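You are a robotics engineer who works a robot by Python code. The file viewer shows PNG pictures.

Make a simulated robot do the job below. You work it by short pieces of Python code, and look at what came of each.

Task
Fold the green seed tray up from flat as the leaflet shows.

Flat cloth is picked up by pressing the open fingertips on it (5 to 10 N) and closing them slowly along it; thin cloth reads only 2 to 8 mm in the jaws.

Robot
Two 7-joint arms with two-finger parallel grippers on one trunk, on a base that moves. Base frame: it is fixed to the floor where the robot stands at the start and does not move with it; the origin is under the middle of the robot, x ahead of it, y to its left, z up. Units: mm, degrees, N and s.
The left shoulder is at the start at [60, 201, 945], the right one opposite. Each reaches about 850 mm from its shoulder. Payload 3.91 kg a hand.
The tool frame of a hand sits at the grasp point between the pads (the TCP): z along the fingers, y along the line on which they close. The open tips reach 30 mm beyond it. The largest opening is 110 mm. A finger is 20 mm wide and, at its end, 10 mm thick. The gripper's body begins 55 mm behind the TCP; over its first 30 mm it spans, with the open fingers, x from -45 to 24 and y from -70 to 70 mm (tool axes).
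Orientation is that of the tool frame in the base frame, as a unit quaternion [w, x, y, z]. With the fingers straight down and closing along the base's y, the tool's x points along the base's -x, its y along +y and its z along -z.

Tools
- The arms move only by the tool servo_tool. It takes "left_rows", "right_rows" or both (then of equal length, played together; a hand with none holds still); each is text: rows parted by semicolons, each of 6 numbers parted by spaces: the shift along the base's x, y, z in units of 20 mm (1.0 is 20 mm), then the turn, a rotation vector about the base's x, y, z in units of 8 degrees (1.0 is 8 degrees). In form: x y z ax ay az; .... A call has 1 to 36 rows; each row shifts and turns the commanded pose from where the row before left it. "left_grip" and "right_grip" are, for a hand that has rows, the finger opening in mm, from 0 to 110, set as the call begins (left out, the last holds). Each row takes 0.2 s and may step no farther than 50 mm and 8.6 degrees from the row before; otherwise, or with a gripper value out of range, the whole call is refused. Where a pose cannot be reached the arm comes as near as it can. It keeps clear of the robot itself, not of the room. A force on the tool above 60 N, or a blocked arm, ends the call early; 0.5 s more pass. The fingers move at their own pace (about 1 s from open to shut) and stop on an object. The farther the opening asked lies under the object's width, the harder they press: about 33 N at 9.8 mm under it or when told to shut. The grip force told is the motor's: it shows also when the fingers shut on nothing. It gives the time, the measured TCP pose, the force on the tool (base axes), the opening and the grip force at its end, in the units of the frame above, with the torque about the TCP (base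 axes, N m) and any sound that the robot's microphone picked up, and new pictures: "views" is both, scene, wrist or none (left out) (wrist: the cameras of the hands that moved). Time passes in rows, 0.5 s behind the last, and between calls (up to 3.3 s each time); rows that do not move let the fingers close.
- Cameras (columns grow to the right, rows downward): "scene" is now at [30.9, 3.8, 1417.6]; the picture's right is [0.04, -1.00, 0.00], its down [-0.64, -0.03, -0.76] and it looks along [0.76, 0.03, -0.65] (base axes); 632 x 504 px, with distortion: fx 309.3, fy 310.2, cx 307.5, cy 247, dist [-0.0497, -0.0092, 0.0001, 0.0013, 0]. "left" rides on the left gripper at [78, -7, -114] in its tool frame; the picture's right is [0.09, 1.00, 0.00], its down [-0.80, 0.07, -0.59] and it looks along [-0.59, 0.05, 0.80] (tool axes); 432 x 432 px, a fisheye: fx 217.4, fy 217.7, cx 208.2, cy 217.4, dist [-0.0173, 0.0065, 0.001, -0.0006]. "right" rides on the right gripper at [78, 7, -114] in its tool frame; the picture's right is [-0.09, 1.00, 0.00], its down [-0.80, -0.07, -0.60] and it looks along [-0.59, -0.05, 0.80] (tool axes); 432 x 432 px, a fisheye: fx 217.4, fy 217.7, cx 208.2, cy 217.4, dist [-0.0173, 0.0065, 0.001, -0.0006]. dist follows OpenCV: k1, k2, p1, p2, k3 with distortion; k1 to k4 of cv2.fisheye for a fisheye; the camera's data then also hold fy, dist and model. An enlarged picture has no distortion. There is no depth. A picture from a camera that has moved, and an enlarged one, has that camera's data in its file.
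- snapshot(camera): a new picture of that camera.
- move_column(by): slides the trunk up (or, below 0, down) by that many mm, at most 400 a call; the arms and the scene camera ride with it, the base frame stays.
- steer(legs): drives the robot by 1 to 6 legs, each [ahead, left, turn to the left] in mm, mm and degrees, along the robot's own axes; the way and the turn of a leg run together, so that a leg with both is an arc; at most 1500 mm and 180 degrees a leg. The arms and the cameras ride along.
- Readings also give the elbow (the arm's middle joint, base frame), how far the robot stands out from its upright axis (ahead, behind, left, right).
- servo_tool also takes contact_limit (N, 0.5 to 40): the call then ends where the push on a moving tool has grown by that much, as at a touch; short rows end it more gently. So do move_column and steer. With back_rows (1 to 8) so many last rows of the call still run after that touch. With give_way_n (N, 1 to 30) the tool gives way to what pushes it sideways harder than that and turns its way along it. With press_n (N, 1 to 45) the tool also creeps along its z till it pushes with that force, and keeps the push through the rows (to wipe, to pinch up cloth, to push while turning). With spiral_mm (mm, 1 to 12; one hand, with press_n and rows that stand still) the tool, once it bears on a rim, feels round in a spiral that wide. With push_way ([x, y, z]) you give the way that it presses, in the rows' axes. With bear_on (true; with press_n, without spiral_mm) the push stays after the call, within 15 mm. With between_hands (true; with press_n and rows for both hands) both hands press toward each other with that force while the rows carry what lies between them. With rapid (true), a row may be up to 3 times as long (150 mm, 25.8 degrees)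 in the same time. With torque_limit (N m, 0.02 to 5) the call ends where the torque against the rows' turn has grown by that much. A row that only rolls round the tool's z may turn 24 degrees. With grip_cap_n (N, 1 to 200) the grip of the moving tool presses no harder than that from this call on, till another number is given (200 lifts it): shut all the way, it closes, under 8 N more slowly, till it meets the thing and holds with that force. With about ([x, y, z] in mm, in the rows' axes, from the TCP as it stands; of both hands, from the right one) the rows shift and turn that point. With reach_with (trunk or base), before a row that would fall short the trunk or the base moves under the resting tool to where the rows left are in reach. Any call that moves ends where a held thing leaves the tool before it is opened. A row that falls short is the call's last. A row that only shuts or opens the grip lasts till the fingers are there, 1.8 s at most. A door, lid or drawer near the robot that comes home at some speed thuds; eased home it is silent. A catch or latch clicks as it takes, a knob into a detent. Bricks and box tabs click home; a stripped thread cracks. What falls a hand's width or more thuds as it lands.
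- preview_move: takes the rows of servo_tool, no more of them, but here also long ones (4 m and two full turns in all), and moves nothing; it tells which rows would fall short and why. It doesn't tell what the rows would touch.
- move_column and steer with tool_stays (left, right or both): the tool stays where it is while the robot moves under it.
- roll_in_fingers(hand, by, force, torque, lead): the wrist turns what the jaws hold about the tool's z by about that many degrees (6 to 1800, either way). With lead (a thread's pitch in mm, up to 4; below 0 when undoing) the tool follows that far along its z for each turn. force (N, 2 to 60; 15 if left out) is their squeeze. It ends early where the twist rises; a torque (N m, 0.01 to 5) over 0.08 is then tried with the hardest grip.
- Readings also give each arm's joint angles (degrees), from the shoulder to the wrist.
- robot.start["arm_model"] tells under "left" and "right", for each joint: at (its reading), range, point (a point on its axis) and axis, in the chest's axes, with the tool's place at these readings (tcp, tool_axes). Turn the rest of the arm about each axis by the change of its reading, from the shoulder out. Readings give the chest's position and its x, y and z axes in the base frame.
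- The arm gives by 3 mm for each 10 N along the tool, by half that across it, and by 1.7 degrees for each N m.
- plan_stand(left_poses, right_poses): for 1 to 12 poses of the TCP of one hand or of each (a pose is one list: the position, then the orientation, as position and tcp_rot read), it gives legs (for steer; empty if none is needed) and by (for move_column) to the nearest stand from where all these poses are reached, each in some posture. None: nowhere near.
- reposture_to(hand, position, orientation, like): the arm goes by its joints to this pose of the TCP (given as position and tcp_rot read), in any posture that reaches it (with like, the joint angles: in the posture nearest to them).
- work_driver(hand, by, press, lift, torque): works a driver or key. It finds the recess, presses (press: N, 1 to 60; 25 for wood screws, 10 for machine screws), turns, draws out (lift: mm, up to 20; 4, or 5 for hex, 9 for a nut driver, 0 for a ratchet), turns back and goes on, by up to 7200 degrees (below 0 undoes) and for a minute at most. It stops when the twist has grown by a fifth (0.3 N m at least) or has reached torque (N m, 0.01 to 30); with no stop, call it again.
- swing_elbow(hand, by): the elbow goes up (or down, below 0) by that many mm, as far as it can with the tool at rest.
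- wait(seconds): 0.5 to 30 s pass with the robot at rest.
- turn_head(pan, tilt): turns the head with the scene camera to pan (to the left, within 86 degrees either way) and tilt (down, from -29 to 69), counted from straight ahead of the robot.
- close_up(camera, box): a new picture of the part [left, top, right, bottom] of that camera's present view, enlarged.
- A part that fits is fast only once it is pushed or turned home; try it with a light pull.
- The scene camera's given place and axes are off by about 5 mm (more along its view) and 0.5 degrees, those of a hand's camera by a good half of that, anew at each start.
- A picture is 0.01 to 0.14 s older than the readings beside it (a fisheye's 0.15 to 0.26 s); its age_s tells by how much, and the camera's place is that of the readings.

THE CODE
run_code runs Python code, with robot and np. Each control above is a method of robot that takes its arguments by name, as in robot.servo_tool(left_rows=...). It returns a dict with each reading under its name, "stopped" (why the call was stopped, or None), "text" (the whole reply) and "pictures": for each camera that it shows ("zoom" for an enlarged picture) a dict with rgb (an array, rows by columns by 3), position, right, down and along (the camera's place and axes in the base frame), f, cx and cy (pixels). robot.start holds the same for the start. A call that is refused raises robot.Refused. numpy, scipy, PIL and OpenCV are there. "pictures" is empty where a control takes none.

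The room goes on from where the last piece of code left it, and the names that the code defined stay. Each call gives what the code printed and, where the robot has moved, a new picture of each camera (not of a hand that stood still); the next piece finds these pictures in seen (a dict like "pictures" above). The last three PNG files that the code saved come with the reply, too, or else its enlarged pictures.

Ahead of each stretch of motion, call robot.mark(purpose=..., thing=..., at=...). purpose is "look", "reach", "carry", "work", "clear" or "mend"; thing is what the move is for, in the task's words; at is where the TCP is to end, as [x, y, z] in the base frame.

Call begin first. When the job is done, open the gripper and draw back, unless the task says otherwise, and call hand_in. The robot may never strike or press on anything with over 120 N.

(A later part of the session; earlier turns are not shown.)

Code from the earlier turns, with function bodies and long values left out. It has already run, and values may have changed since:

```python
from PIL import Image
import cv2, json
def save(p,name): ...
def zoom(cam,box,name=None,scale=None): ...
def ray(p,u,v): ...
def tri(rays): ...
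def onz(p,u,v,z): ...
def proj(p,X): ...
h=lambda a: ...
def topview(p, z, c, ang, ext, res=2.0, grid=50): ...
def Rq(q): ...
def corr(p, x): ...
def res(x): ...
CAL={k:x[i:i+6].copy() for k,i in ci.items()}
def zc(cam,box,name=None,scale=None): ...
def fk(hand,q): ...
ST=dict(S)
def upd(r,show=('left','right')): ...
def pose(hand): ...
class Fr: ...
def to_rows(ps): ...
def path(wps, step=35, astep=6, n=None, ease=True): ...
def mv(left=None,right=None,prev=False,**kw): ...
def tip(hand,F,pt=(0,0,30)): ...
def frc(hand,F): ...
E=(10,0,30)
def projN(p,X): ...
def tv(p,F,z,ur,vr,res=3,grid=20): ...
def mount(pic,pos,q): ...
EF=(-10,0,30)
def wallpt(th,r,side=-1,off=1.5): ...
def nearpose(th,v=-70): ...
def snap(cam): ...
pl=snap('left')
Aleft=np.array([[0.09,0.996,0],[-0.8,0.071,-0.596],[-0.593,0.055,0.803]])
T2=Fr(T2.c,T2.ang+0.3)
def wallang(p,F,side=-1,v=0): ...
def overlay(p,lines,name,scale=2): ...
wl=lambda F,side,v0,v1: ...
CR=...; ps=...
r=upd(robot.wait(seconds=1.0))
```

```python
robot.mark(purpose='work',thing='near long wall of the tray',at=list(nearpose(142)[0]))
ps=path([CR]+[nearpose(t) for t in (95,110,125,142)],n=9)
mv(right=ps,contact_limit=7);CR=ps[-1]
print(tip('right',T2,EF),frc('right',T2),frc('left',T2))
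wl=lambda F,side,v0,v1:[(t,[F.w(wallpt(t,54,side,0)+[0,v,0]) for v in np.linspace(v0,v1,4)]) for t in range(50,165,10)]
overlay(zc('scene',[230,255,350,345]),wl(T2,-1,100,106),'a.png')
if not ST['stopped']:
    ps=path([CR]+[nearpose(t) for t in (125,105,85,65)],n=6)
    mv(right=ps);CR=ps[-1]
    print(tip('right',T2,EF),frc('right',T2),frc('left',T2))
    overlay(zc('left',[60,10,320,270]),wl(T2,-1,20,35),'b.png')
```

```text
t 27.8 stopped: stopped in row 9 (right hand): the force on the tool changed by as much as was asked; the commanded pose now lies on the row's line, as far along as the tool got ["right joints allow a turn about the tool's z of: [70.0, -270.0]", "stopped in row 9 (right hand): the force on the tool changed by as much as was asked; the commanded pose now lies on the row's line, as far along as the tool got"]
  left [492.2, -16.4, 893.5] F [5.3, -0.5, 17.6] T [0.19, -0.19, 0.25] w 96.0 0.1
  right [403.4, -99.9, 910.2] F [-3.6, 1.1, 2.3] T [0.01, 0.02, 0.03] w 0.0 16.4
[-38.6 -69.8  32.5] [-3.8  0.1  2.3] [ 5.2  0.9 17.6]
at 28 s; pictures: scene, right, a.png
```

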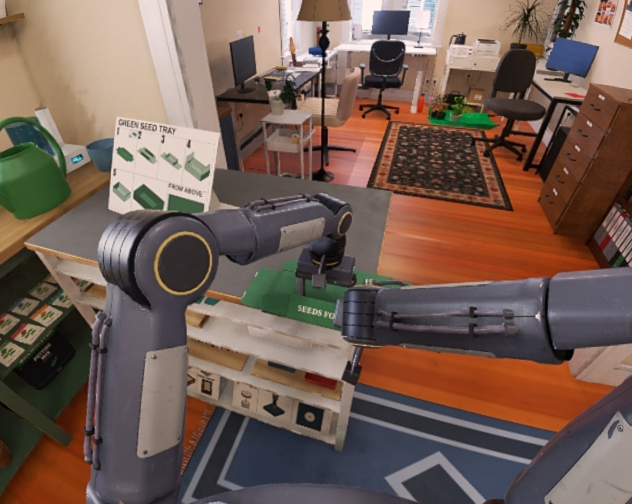

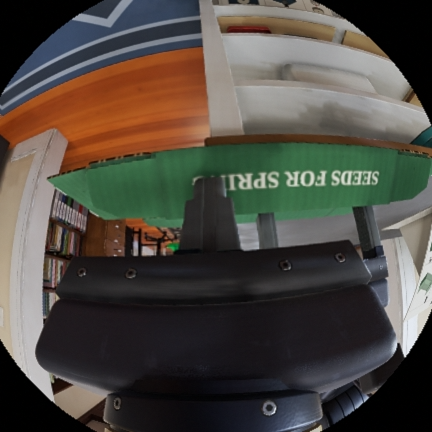

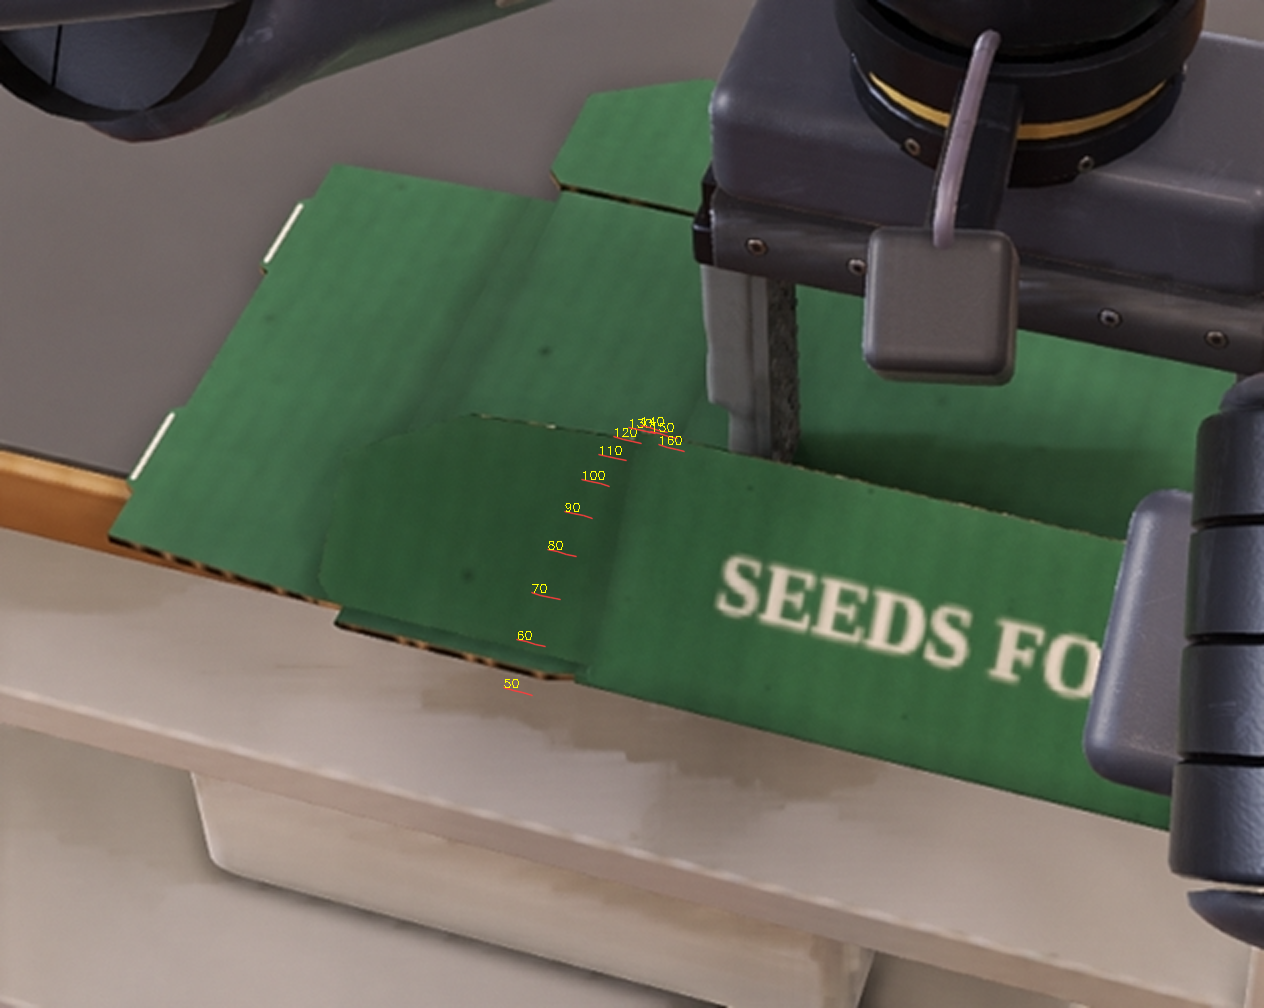

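```python
CR=pose('right')
robot.mark(purpose='clear',thing='near long wall of the tray',at=list(nearpose(60)[0]))
ps=path([CR]+[nearpose(t) for t in (120,100,80)]+[T2.pose((-90,-70,42),35,pt=EF)],n=6)
mv(right=ps);CR=ps[-1]
print(tip('right',T2,EF),frc('right',T2),frc('left',T2))
overlay(zc('left',[60,10,320,270]),wl(T2,-1,20,35),'b.png')
```

```text
t 29.2 stopped: None ["right joints allow a turn about the tool's z of: [70.0, -280.0]"]
  left [492.1, -16.4, 893.5] F [5.2, 0.5, 17.7] T [0.2, -0.19, 0.23] w 96.0 0.0
  right [356.1, -87.2, 918.5] F [-0.2, -0.4, 0.5] T [-0.03, 0.01, -0.01] w 0.0 16.3
[-87.6 -70.5  40.6] [-0.1 -0.4  0.5] [ 4.9  1.9 17.7]
at 29 s; pictures: scene, right, b.png
```

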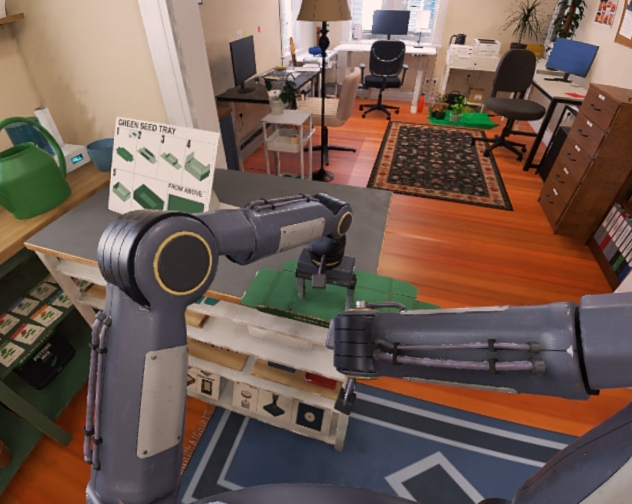

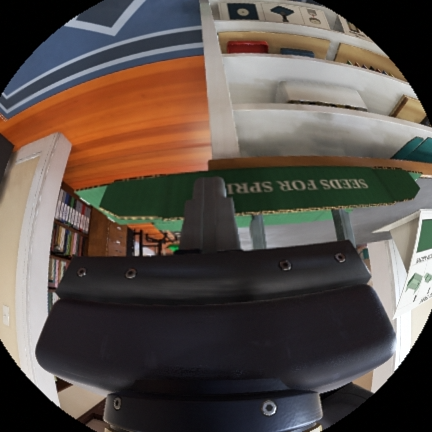

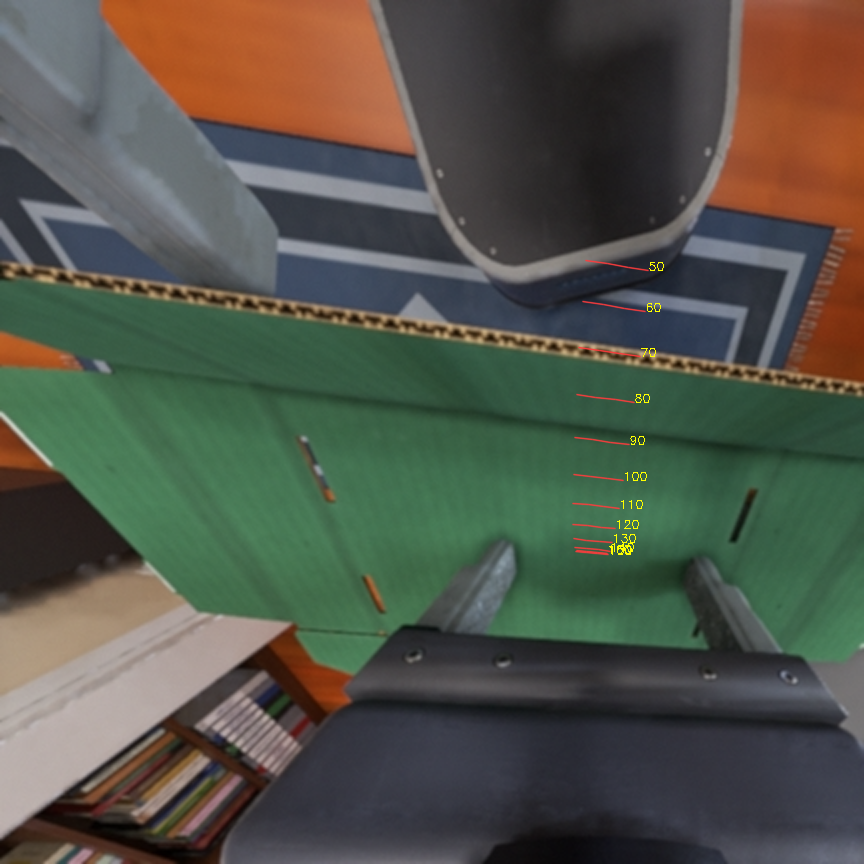

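```python
def wstate(side=-1,pt=EF,F=None):
    F=F or T2
    q=tip('right',F,pt);f=frc('right',F);a=side*q[0]-67;b=q[2]-2
    r=np.hypot(a,b);th=np.arctan2(b,a)+1.5/r
    fn=side*f[0]*np.sin(th)-f[2]*np.cos(th);ft=side*f[0]*np.cos(th)+f[2]*np.sin(th)
    print('   angle %.0f r %.1f Fn %.1f Ft %.1f'%(np.degrees(th),r,fn,ft));return fn
robot.mark(purpose='work',thing='near long wall of the tray',at=list(nearpose(155)[0]))
ps=path([CR]+[nearpose(t) for t in (85,105,125,138)],n=7)
mv(right=ps);CR=ps[-1];fn=wstate()
for t in (144,150,156):
    if fn>9: break
    ps=path([CR,nearpose(t)],n=1);mv(right=ps);CR=ps[-1];fn=wstate()
overlay(zc('scene',[230,255,350,345]),wl(T2,-1,100,106),'a.png')
```

```text
t 30.9 stopped: None ["right joints allow a turn about the tool's z of: [70.0, -270.0]"]
  left [491.9, -16.4, 893.5] F [7.2, 0.5, 16.5] T [0.18, -0.19, 0.25] w 96.0 0.1
  right [403.9, -99.8, 907.4] F [-8.7, -0.8, 4.6] T [-0.06, 0.08, -0.06] w 0.0 16.6
   angle 138 r 39.8 Fn 8.9 Ft -3.1
t 31.6 stopped: None ["right joints allow a turn about the tool's z of: [70.0, -270.0]"]
  left [492.0, -16.4, 893.5] F [6.2, 0.0, 17.7] T [0.16, -0.19, 0.24] w 96.0 0.0
  right [405.6, -99.5, 905.7] F [-10.2, -1.0, 8.4] T [-0.1, -0.01, -0.05] w 0.0 16.3
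   angle 142 r 39.8 Fn 12.5 Ft -2.3
at 32 s; pictures: scene, right, a.png
```

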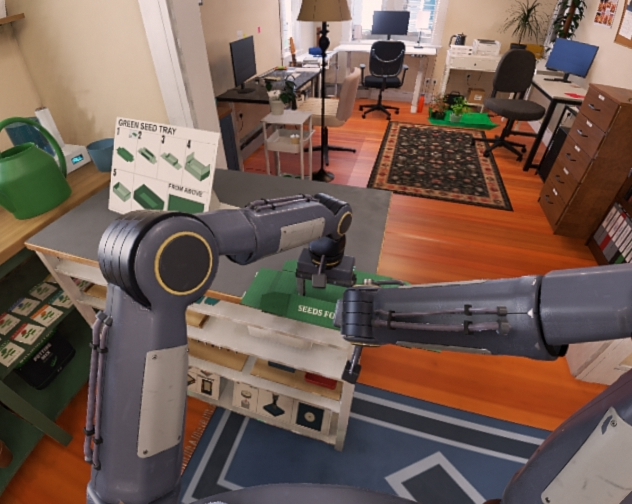

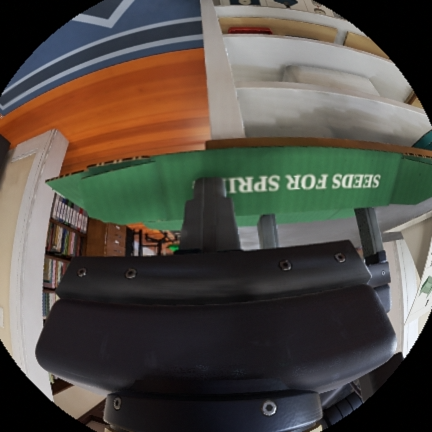

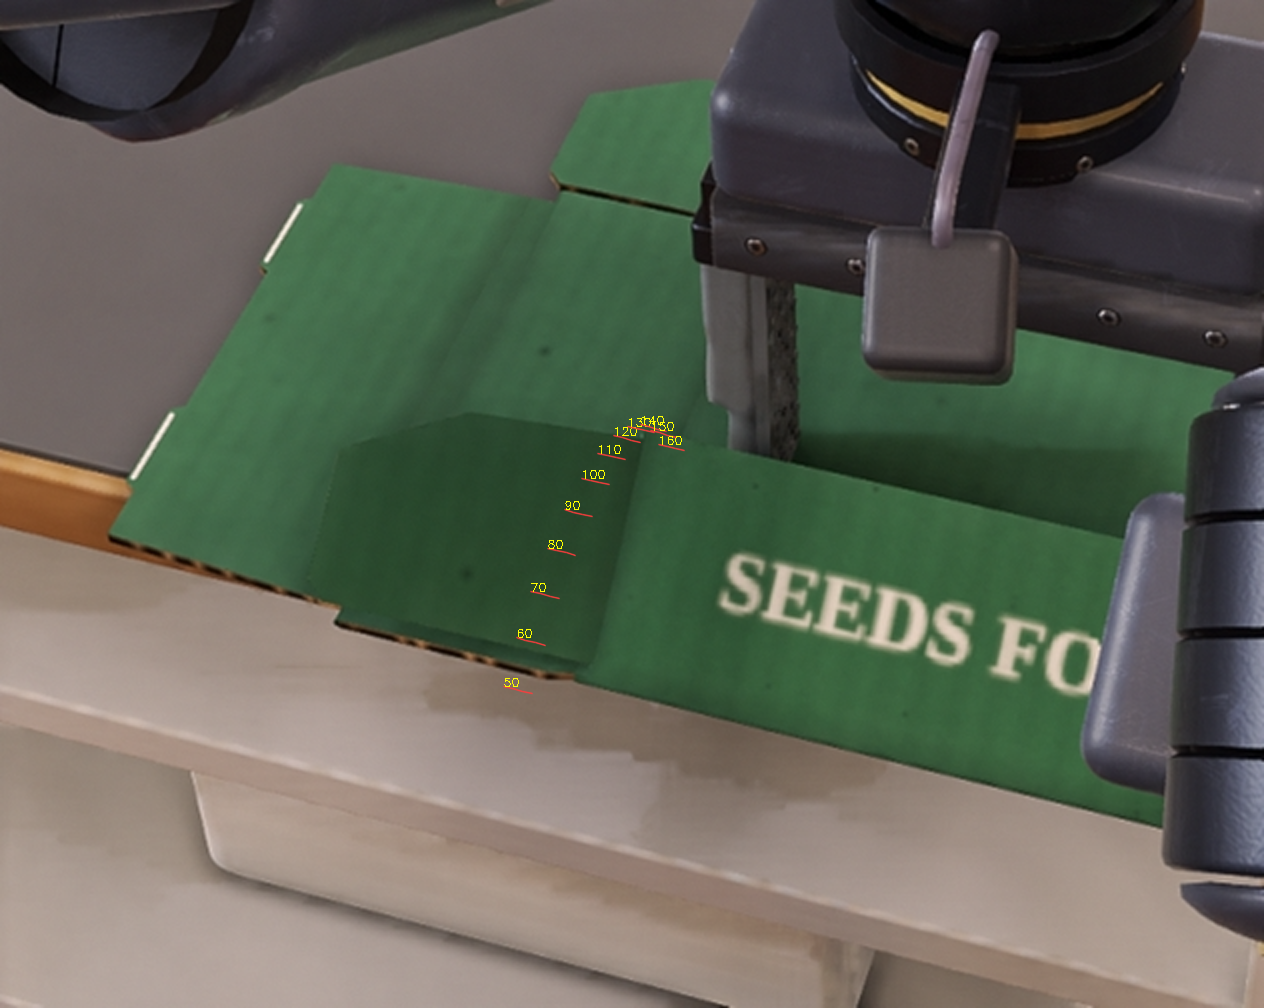

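```python
robot.mark(purpose='clear',thing='near long wall of the tray',at=list(nearpose(60)[0]))
ps=path([CR]+[nearpose(t) for t in (125,105,85)]+[T2.pose((-92,-74,47),35,pt=EF)],n=6)
mv(right=ps);CR=ps[-1]
wstate()
overlay(zc('left',[60,10,320,270]),wl(T2,-1,20,35),'b.png')
```

```text
t 33.8 stopped: None ["right joints allow a turn about the tool's z of: [70.0, -270.0]"]
  left [492.0, -16.4, 893.5] F [5.0, 0.4, 17.2] T [0.22, -0.18, 0.24] w 96.0 0.0
  right [352.9, -90.7, 922.4] F [0.0, -0.3, -0.3] T [-0.01, -0.01, 0.01] w 0.0 16.5
   angle 64 r 48.2 Fn 0.1 Ft -0.3
at 34 s; pictures: scene, right, b.png
```

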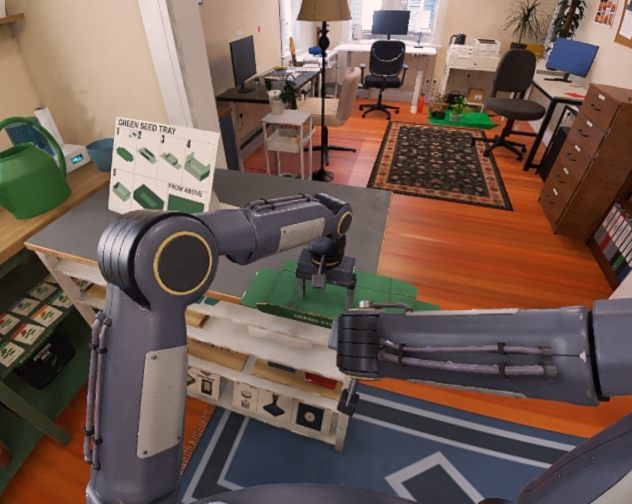

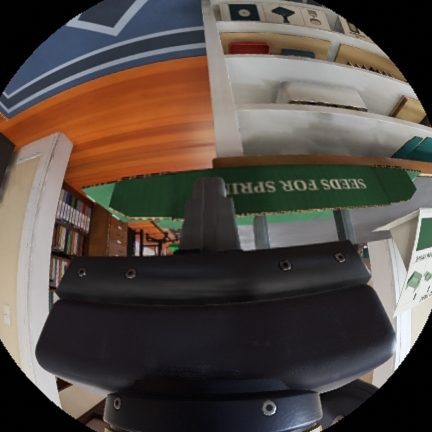

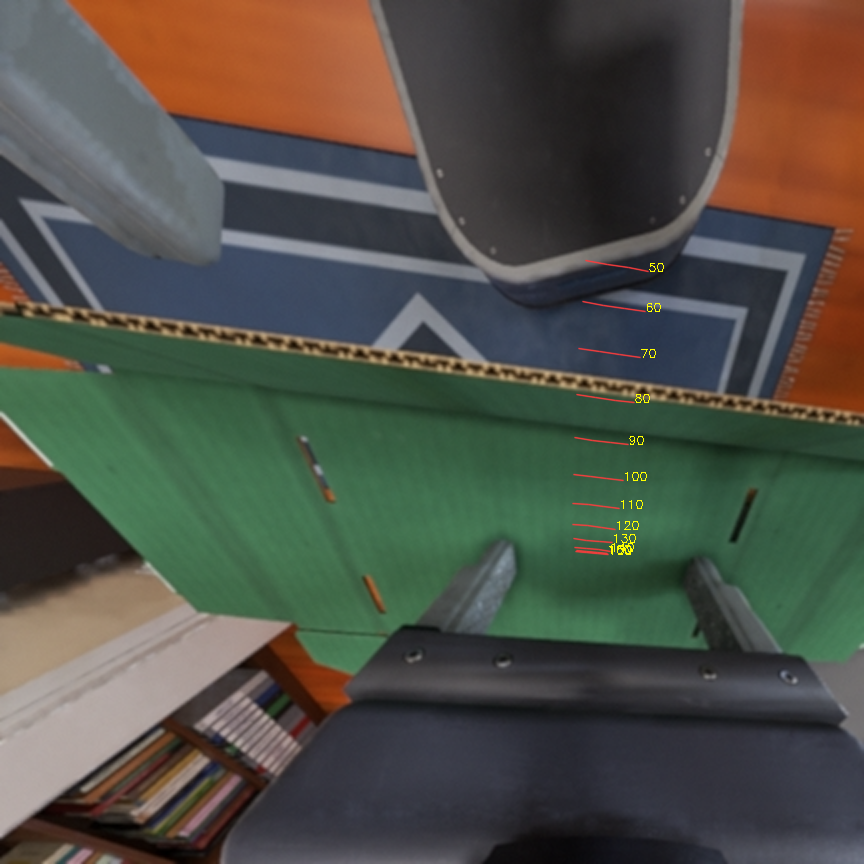

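```python
AL=22
def farpose(th):
    v=-95+15*np.clip((th-50)/70,0,1)
    if th<90-AL:
        s=np.interp(th,[0,40],[30,14]);q=wallpt(th,54,1)+s*np.array([-np.sin(np.radians(AL)),0,-np.cos(np.radians(AL))])
    else: q=wallpt(th,40,1)
    return T2.pose(q+[0,v,0],-AL,pt=E)
ps=path([CR,T2.pose((-80,-95,78),28,pt=EF),T2.pose((20,-115,72),0),T2.pose((132,-98,30),-AL,pt=E),T2.pose((126,-95,0),-AL,pt=E),T2.pose((114,-95,-29),-AL,pt=E)])
ps2=path([ps[-1]]+[farpose(t) for t in (0,15,30,45,60,75,90,110,130,142)],step=11)
print(len(ps),len(ps2))
mv(right=ps+ps2[1:],prev=True)
```

```text
16 17
every row is in reach
at 34 s; pictures: scene
```

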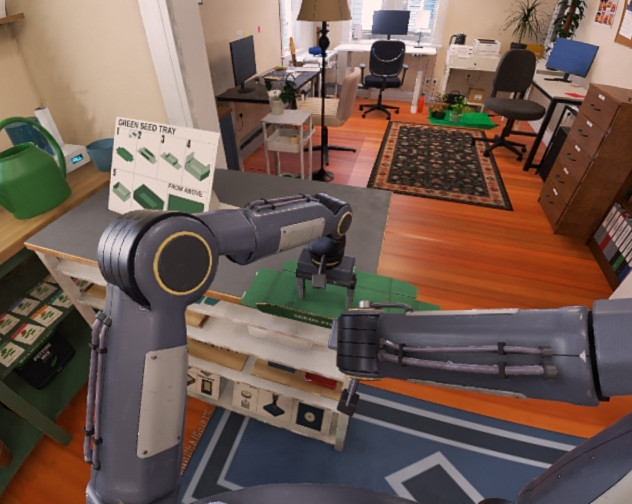

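```python
pa=path([CR,T2.pose((-85,-95,78),28,pt=EF),T2.pose((20,-115,72),0),T2.pose((130,-98,45),-AL,pt=E),T2.pose((134,-96,15),-AL,pt=E)])
pb=path([pa[-1],T2.pose((115,-95,-29),-AL,pt=E)],n=3,ease=False)
ps=pa+pb[1:]
robot.mark(purpose='reach',thing='far long wall of the tray',at=list(ps[-1][0]))
mv(right=ps);CR=ps[-1]
print(tip('right',T2,E))
p=zc('scene',[300,215,470,375],'a.png',2)
Image.fromarray(tv(snap('right'),T2,3.5,(-110,160),(-240,140))).save('b.png')
```

```text
t 37.8 stopped: None ["right joints allow a turn about the tool's z of: [160.0, -200.0]"]
  left [491.9, -18.6, 891.9] F [3.0, 1.2, 18.3] T [0.19, -0.15, 0.1] w 96.0 0.1
  right [590.6, -176.8, 849.4] F [-0.5, -0.2, -0.8] T [0.01, 0.01, 0.02] w 0.0 17.3
[116.5 -93.3 -33.7]
at 38 s; pictures: scene, right, a.png, b.png
```

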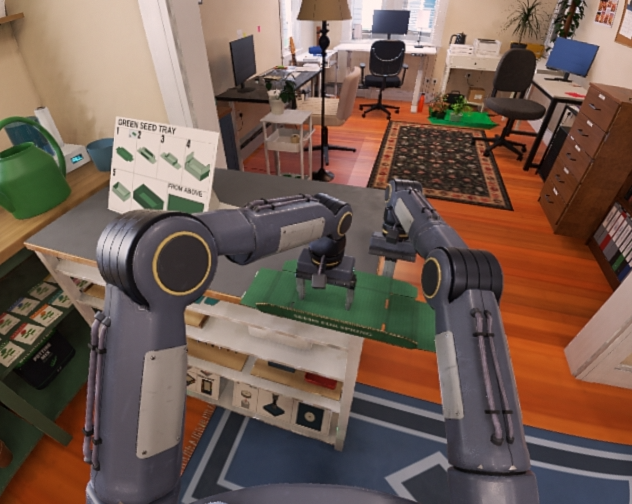

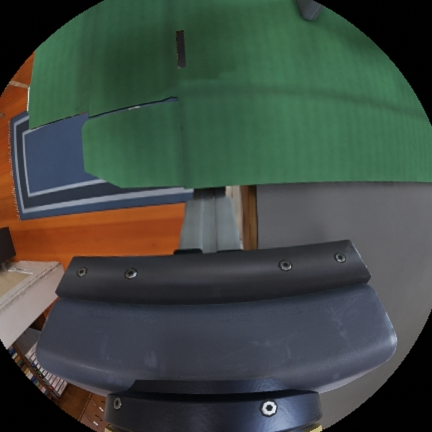

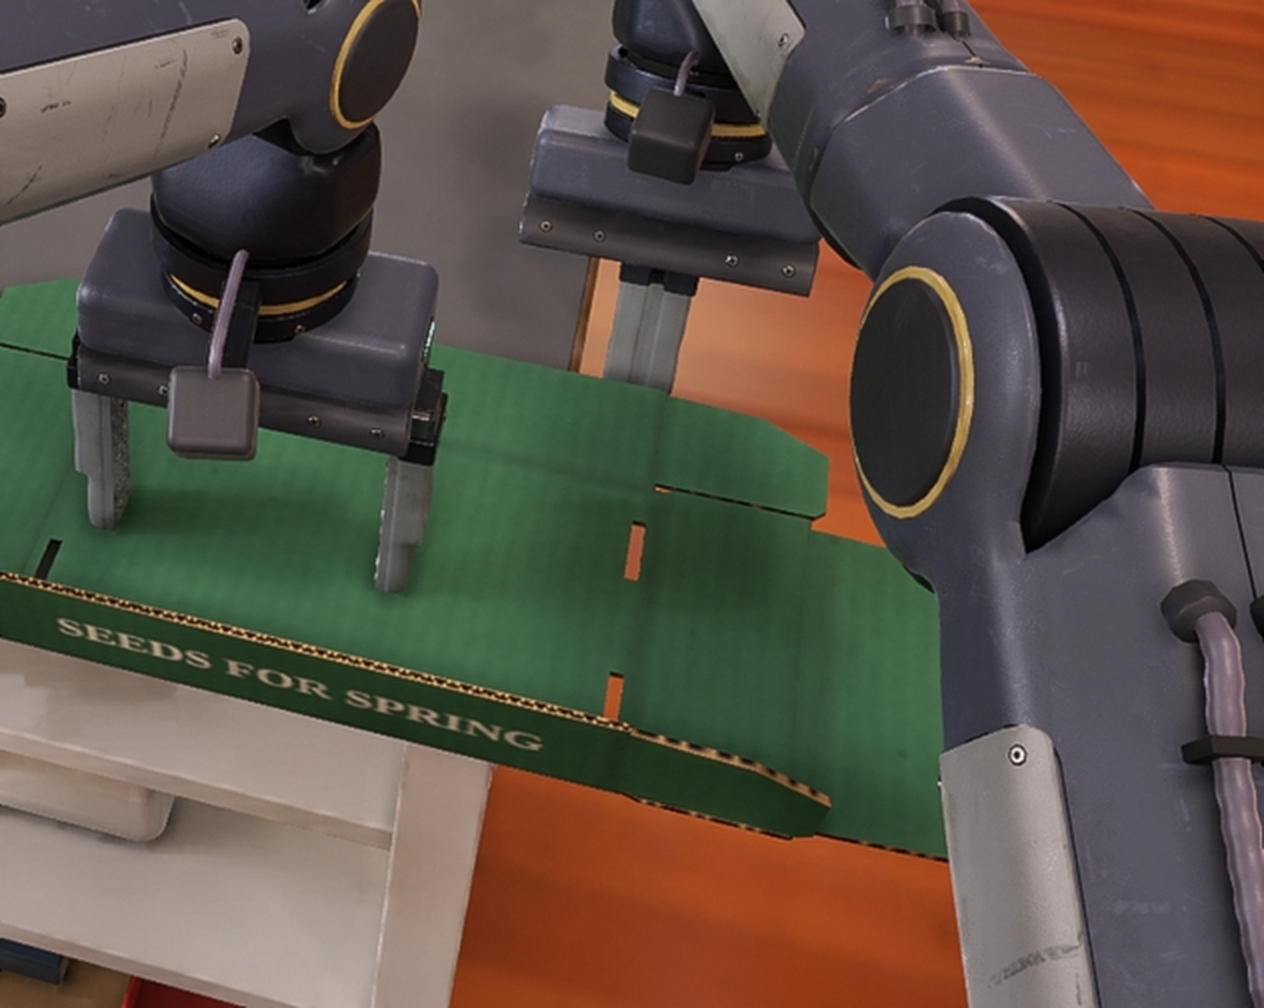

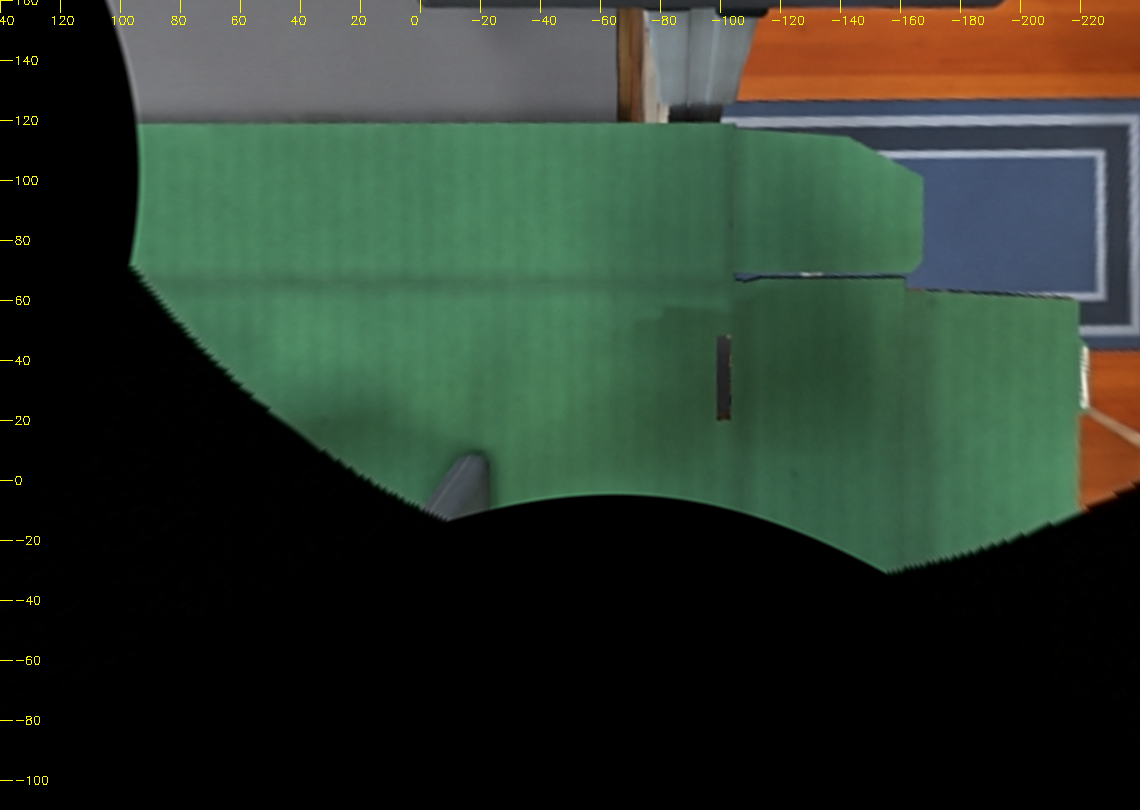

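```python
MOUNT={'left':np.array([78,-7,-114.]),'right':np.array([78,7,-114.])}
def best(hand):
    p,R=pose(hand);c_=robot.snapshot(camera=hand)['pictures'][hand]['position']
    return (p+c_-R.apply(MOUNT[hand]))/2,R
T2=Fr(T2.w([-1,0,0]),T2.ang)
CR=(best('right')[0],CR[1])
robot.mark(purpose='work',thing='far long wall of the tray',at=list(farpose(140)[0]))
ps=path([CR]+[farpose(t) for t in (0,15,30,45,60,75,90,110,130)],step=10)
mv(right=ps);CR=ps[-1];wstate(1,E);print(frc('left',T2))
overlay(zc('right',[60,10,360,260]),wl(T2,1,-30,-45),'b.png')
p=zc('scene',[230,225,450,375])
Image.fromarray(tv(p,T2,3.5,(-140,140),(-240,240))).save('a.png')
```

```text
t 41.4 stopped: None ["right joints allow a turn about the tool's z of: [170.0, -220.0]"]
  left [490.2, -18.0, 891.6] F [-0.4, 1.7, 18.2] T [0.22, -0.05, -0.44] w 96.1 0.2
  right [521.6, -145.8, 920.1] F [3.3, -2.2, 2.5] T [-0.06, -0.04, 0.03] w 0.0 16.1
   angle 127 r 42.6 Fn 4.5 Ft -0.3
[-0.8  1.5 18.2]
at 41 s; pictures: scene, right, b.png, a.png
```

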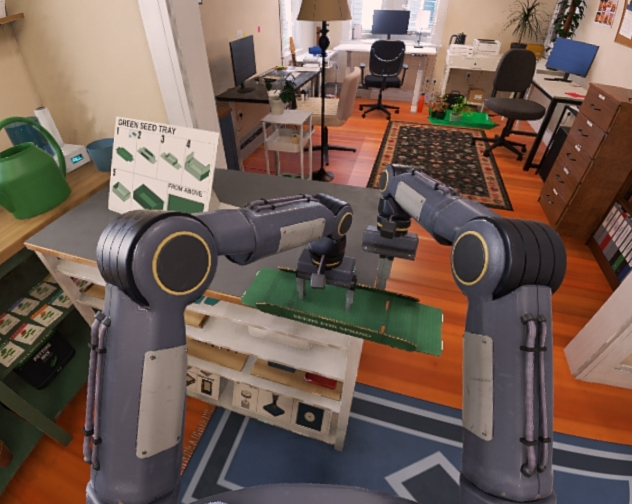

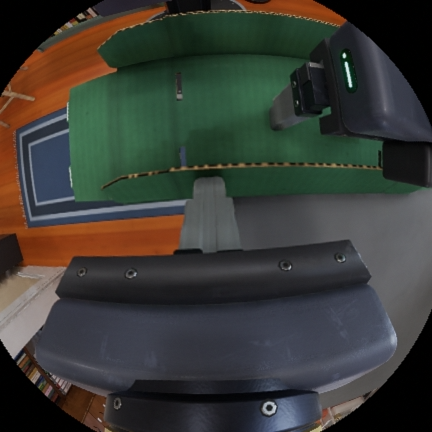

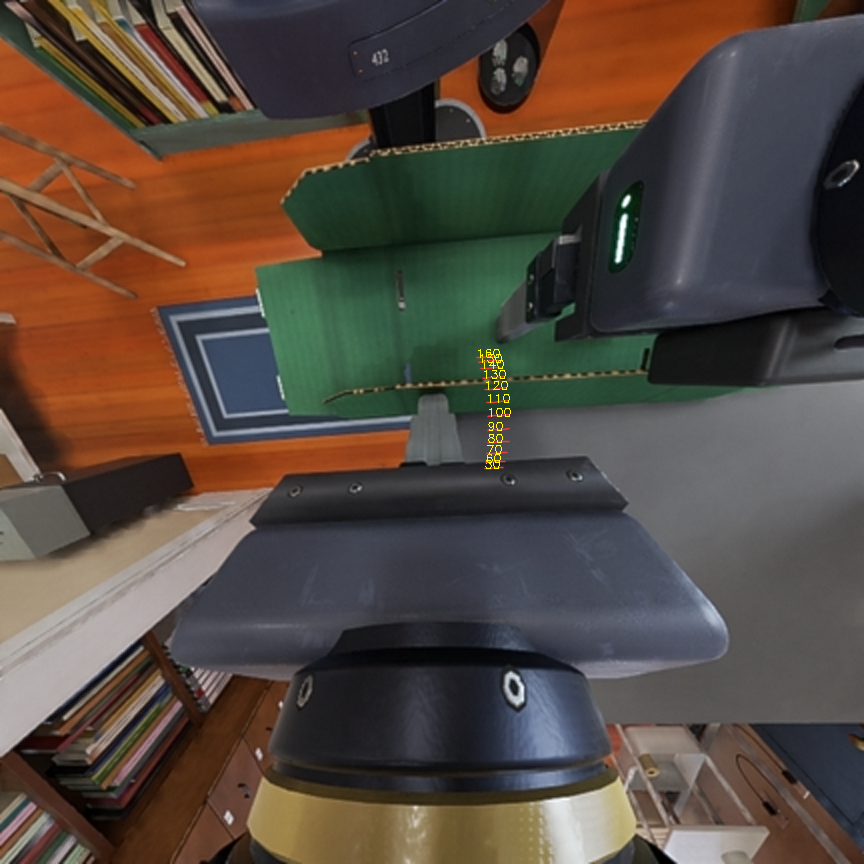

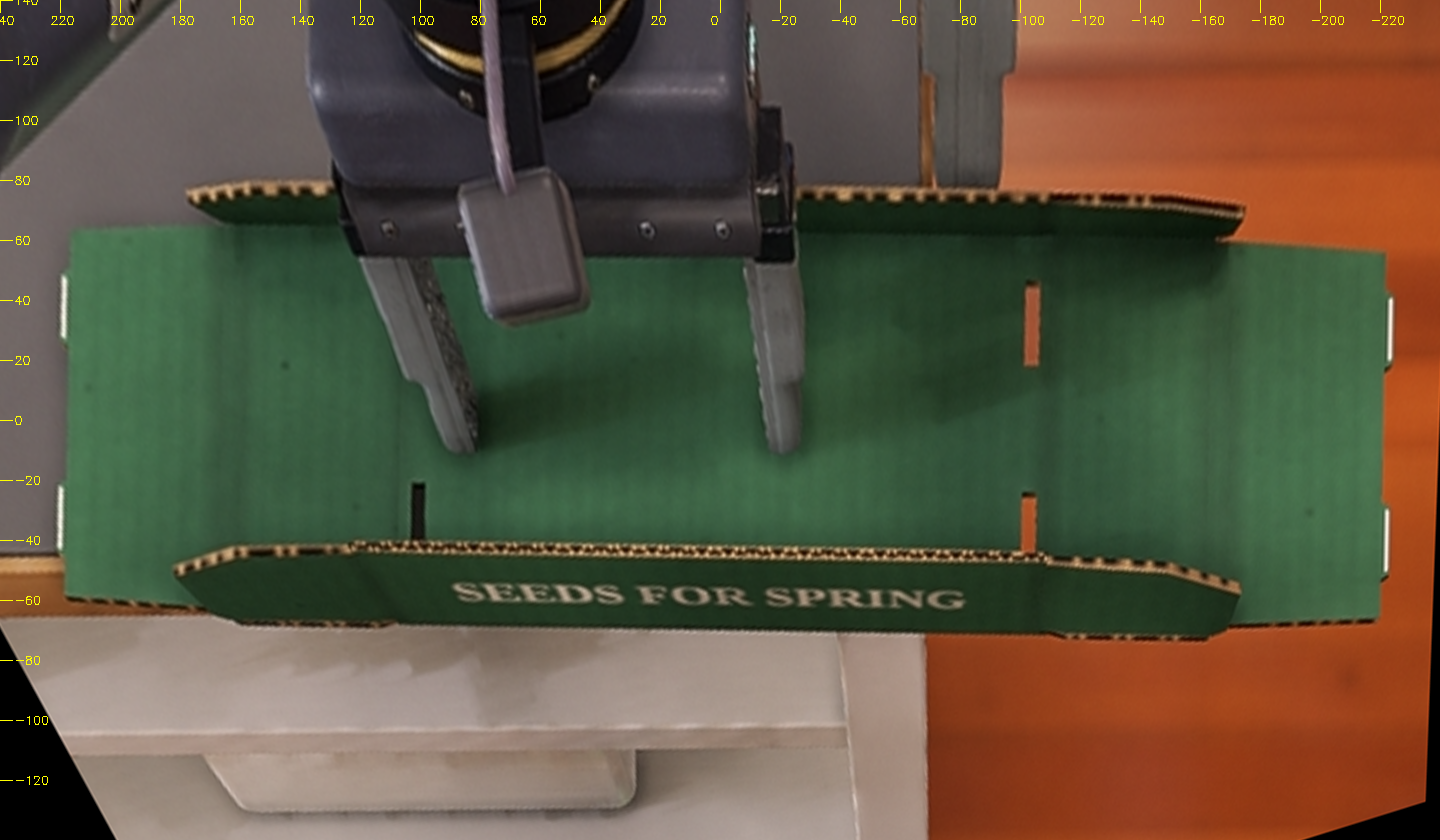

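```python
T2=Fr(T2.w([-1.5,-1.3,0]),T2.ang-0.95)
ps=path([CR]+[farpose(t) for t in (135,143)],n=3);mv(right=ps);CR=ps[-1];fn=wstate(1,E)
for t in (149,154):
    if fn>10.5: break
    ps=path([CR,farpose(t)],n=1);mv(right=ps);CR=ps[-1];fn=wstate(1,E)
overlay(zc('right',[130,90,310,230]),wl(T2,1,-40,-55),'b.png')
p=zc('scene',[230,225,450,375])
Image.fromarray(tv(p,T2,3.5,(-140,140),(-240,240))).save('a.png')
```

```text
t 42.3 stopped: None ["right joints allow a turn about the tool's z of: [180.0, -220.0]"]
  left [490.2, -18.0, 891.5] F [-1.8, 1.5, 17.9] T [0.25, -0.05, -0.43] w 96.1 0.3
  right [513.8, -145.1, 915.5] F [6.6, -1.3, 4.4] T [-0.03, -0.09, 0.01] w 0.0 16.7
   angle 136 r 42.1 Fn 7.8 Ft -1.7
t 43.1 stopped: None ["right joints allow a turn about the tool's z of: [180.0, -220.0]"]
  left [490.1, -18.0, 891.5] F [-2.1, 0.8, 19.2] T [0.23, -0.07, -0.46] w 96.1 0.7
  right [511.4, -143.1, 912.8] F [5.9, -0.2, 7.3] T [0.06, 0.02, 0.04] w 0.0 17.2
   angle 141 r 42.3 Fn 9.3 Ft 0.1
t 43.8 stopped: None ["right joints allow a turn about the tool's z of: [180.0, -220.0]"]
  left [490.0, -18.0, 891.5] F [-1.5, 0.5, 20.5] T [0.24, -0.07, -0.49] w 96.1 0.2
  right [509.1, -143.1, 913.1] F [7.2, -1.4, 10.6] T [-0.01, 0.01, 0.0] w 0.0 16.6
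   angle 143 r 44.2 Fn 12.9 Ft 0.6
at 44 s; pictures: scene, right, b.png, a.png
```

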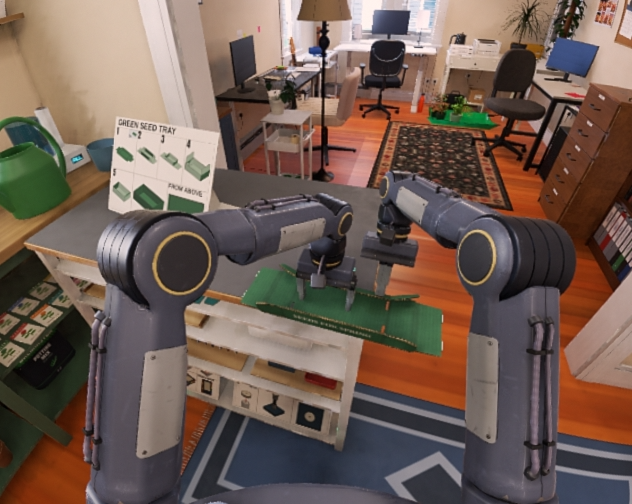

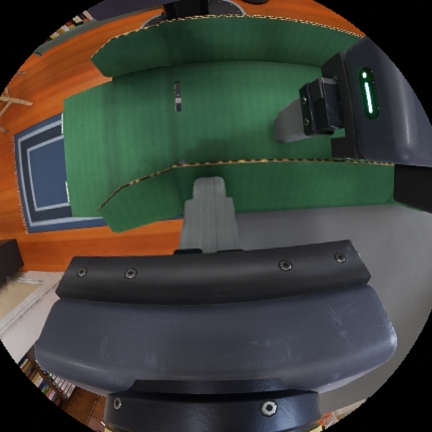

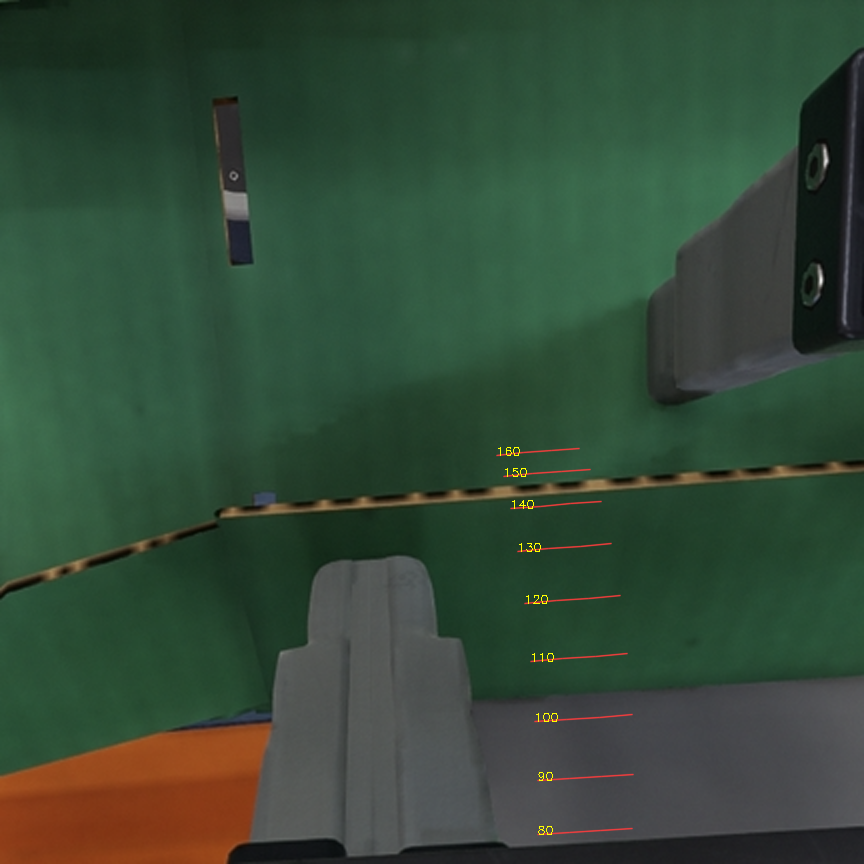

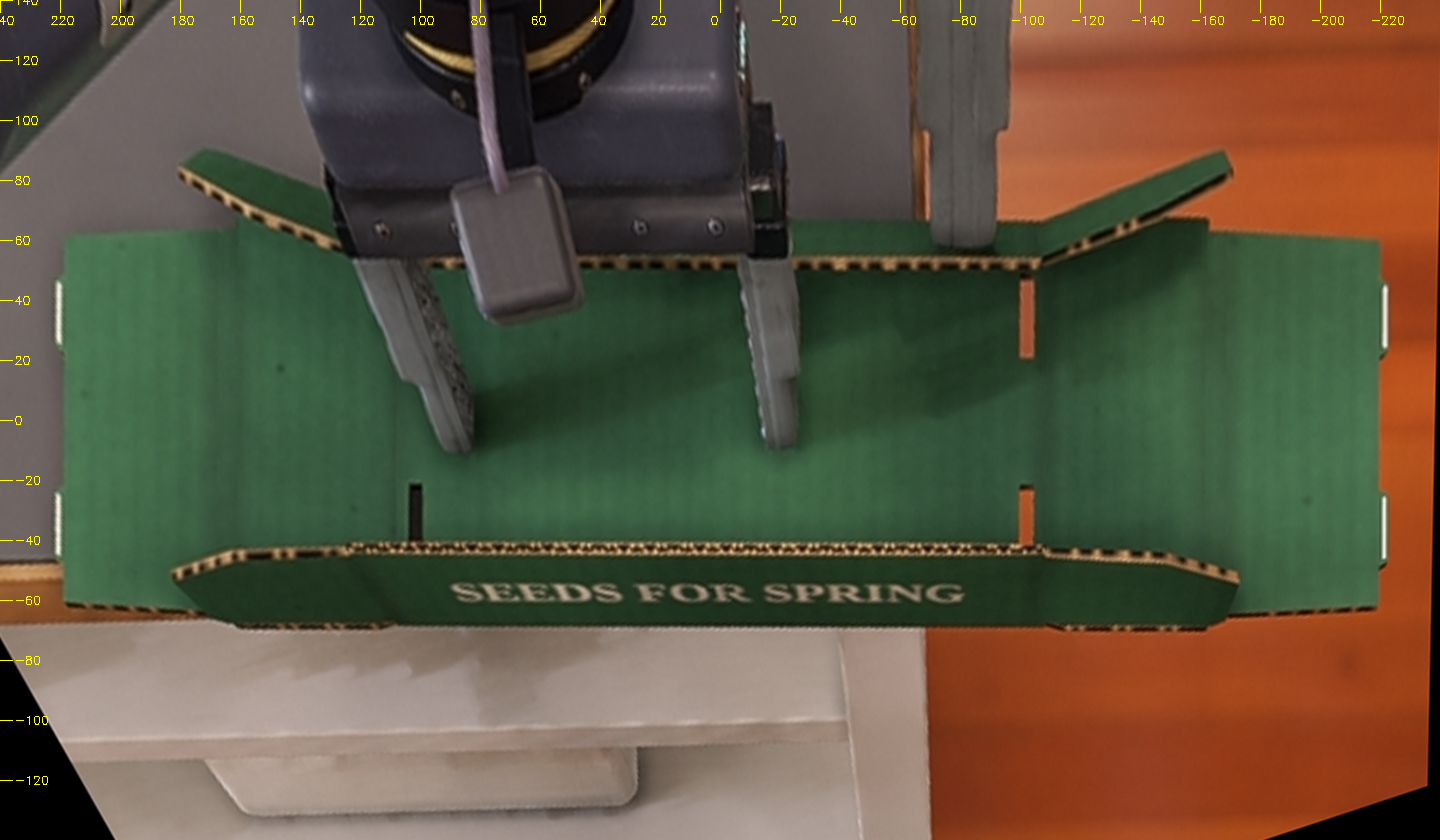

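```python
def earpose(ph,s,e,F,th0=77,r=45,hh=23,gap=0,lean=30):
    th=np.radians(th0+6*np.cos(np.radians(ph))*np.clip(ph/65,0,1));f=np.radians(ph)
    a=np.array([s*np.cos(th),0,np.sin(th)]);m=np.array([-s*np.sin(th),0,np.cos(th)]);ev=np.array([0,e,0.])
    d=np.cos(f)*ev+np.sin(f)*m;n=np.sin(f)*ev-np.cos(f)*m
    pitch=-s*np.interp(ph,[0,90],[14,0]);ln=-e*np.interp(ph,[0,110],[12,lean])
    Rl=F.R.inv()*F.rot(pitch,ln)
    sup=max(-n@Rl.apply([i*9,j*9,0]) for i in(-1,1) for j in(-1,1))
    return F.pose(np.array([s*67,e*106,2])+hh*a+r*d+(1.5+sup+gap)*n,pitch,ln)
g=earpose(0,1,-1,T2,gap=8)
robot.mark(purpose='reach',thing='far right ear of the tray',at=list(g[0]))
ps=path([CR]+[farpose(t) for t in (125,100,78)]+[T2.pose((90,-105,38),-AL,3,pt=E),g],step=18)
mv(right=ps);CR=ps[-1]
print(tip('right',T2),T2.l(g[0]+g[1].apply([0,0,30])))
overlay(zc('right',[130,40,380,250]),wl(T2,1,-80,-95),'b.png')
p=zc('scene',[230,225,450,375],'a.png',2)
```

```text
t 46.8 stopped: None ["right joints allow a turn about the tool's z of: [190.0, -210.0]"]
  left [490.1, -18.1, 891.6] F [-1.5, 1.4, 18.2] T [0.22, -0.02, -0.39] w 96.1 0.2
  right [527.2, -230.3, 909.9] F [-0.3, 0.2, -0.4] T [-0.02, 0.04, -0.01] w 0.0 16.6
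[  88.3 -152.9   22.4] [  90.2 -151.    20.2]
at 47 s; pictures: scene, right, b.png, a.png
```

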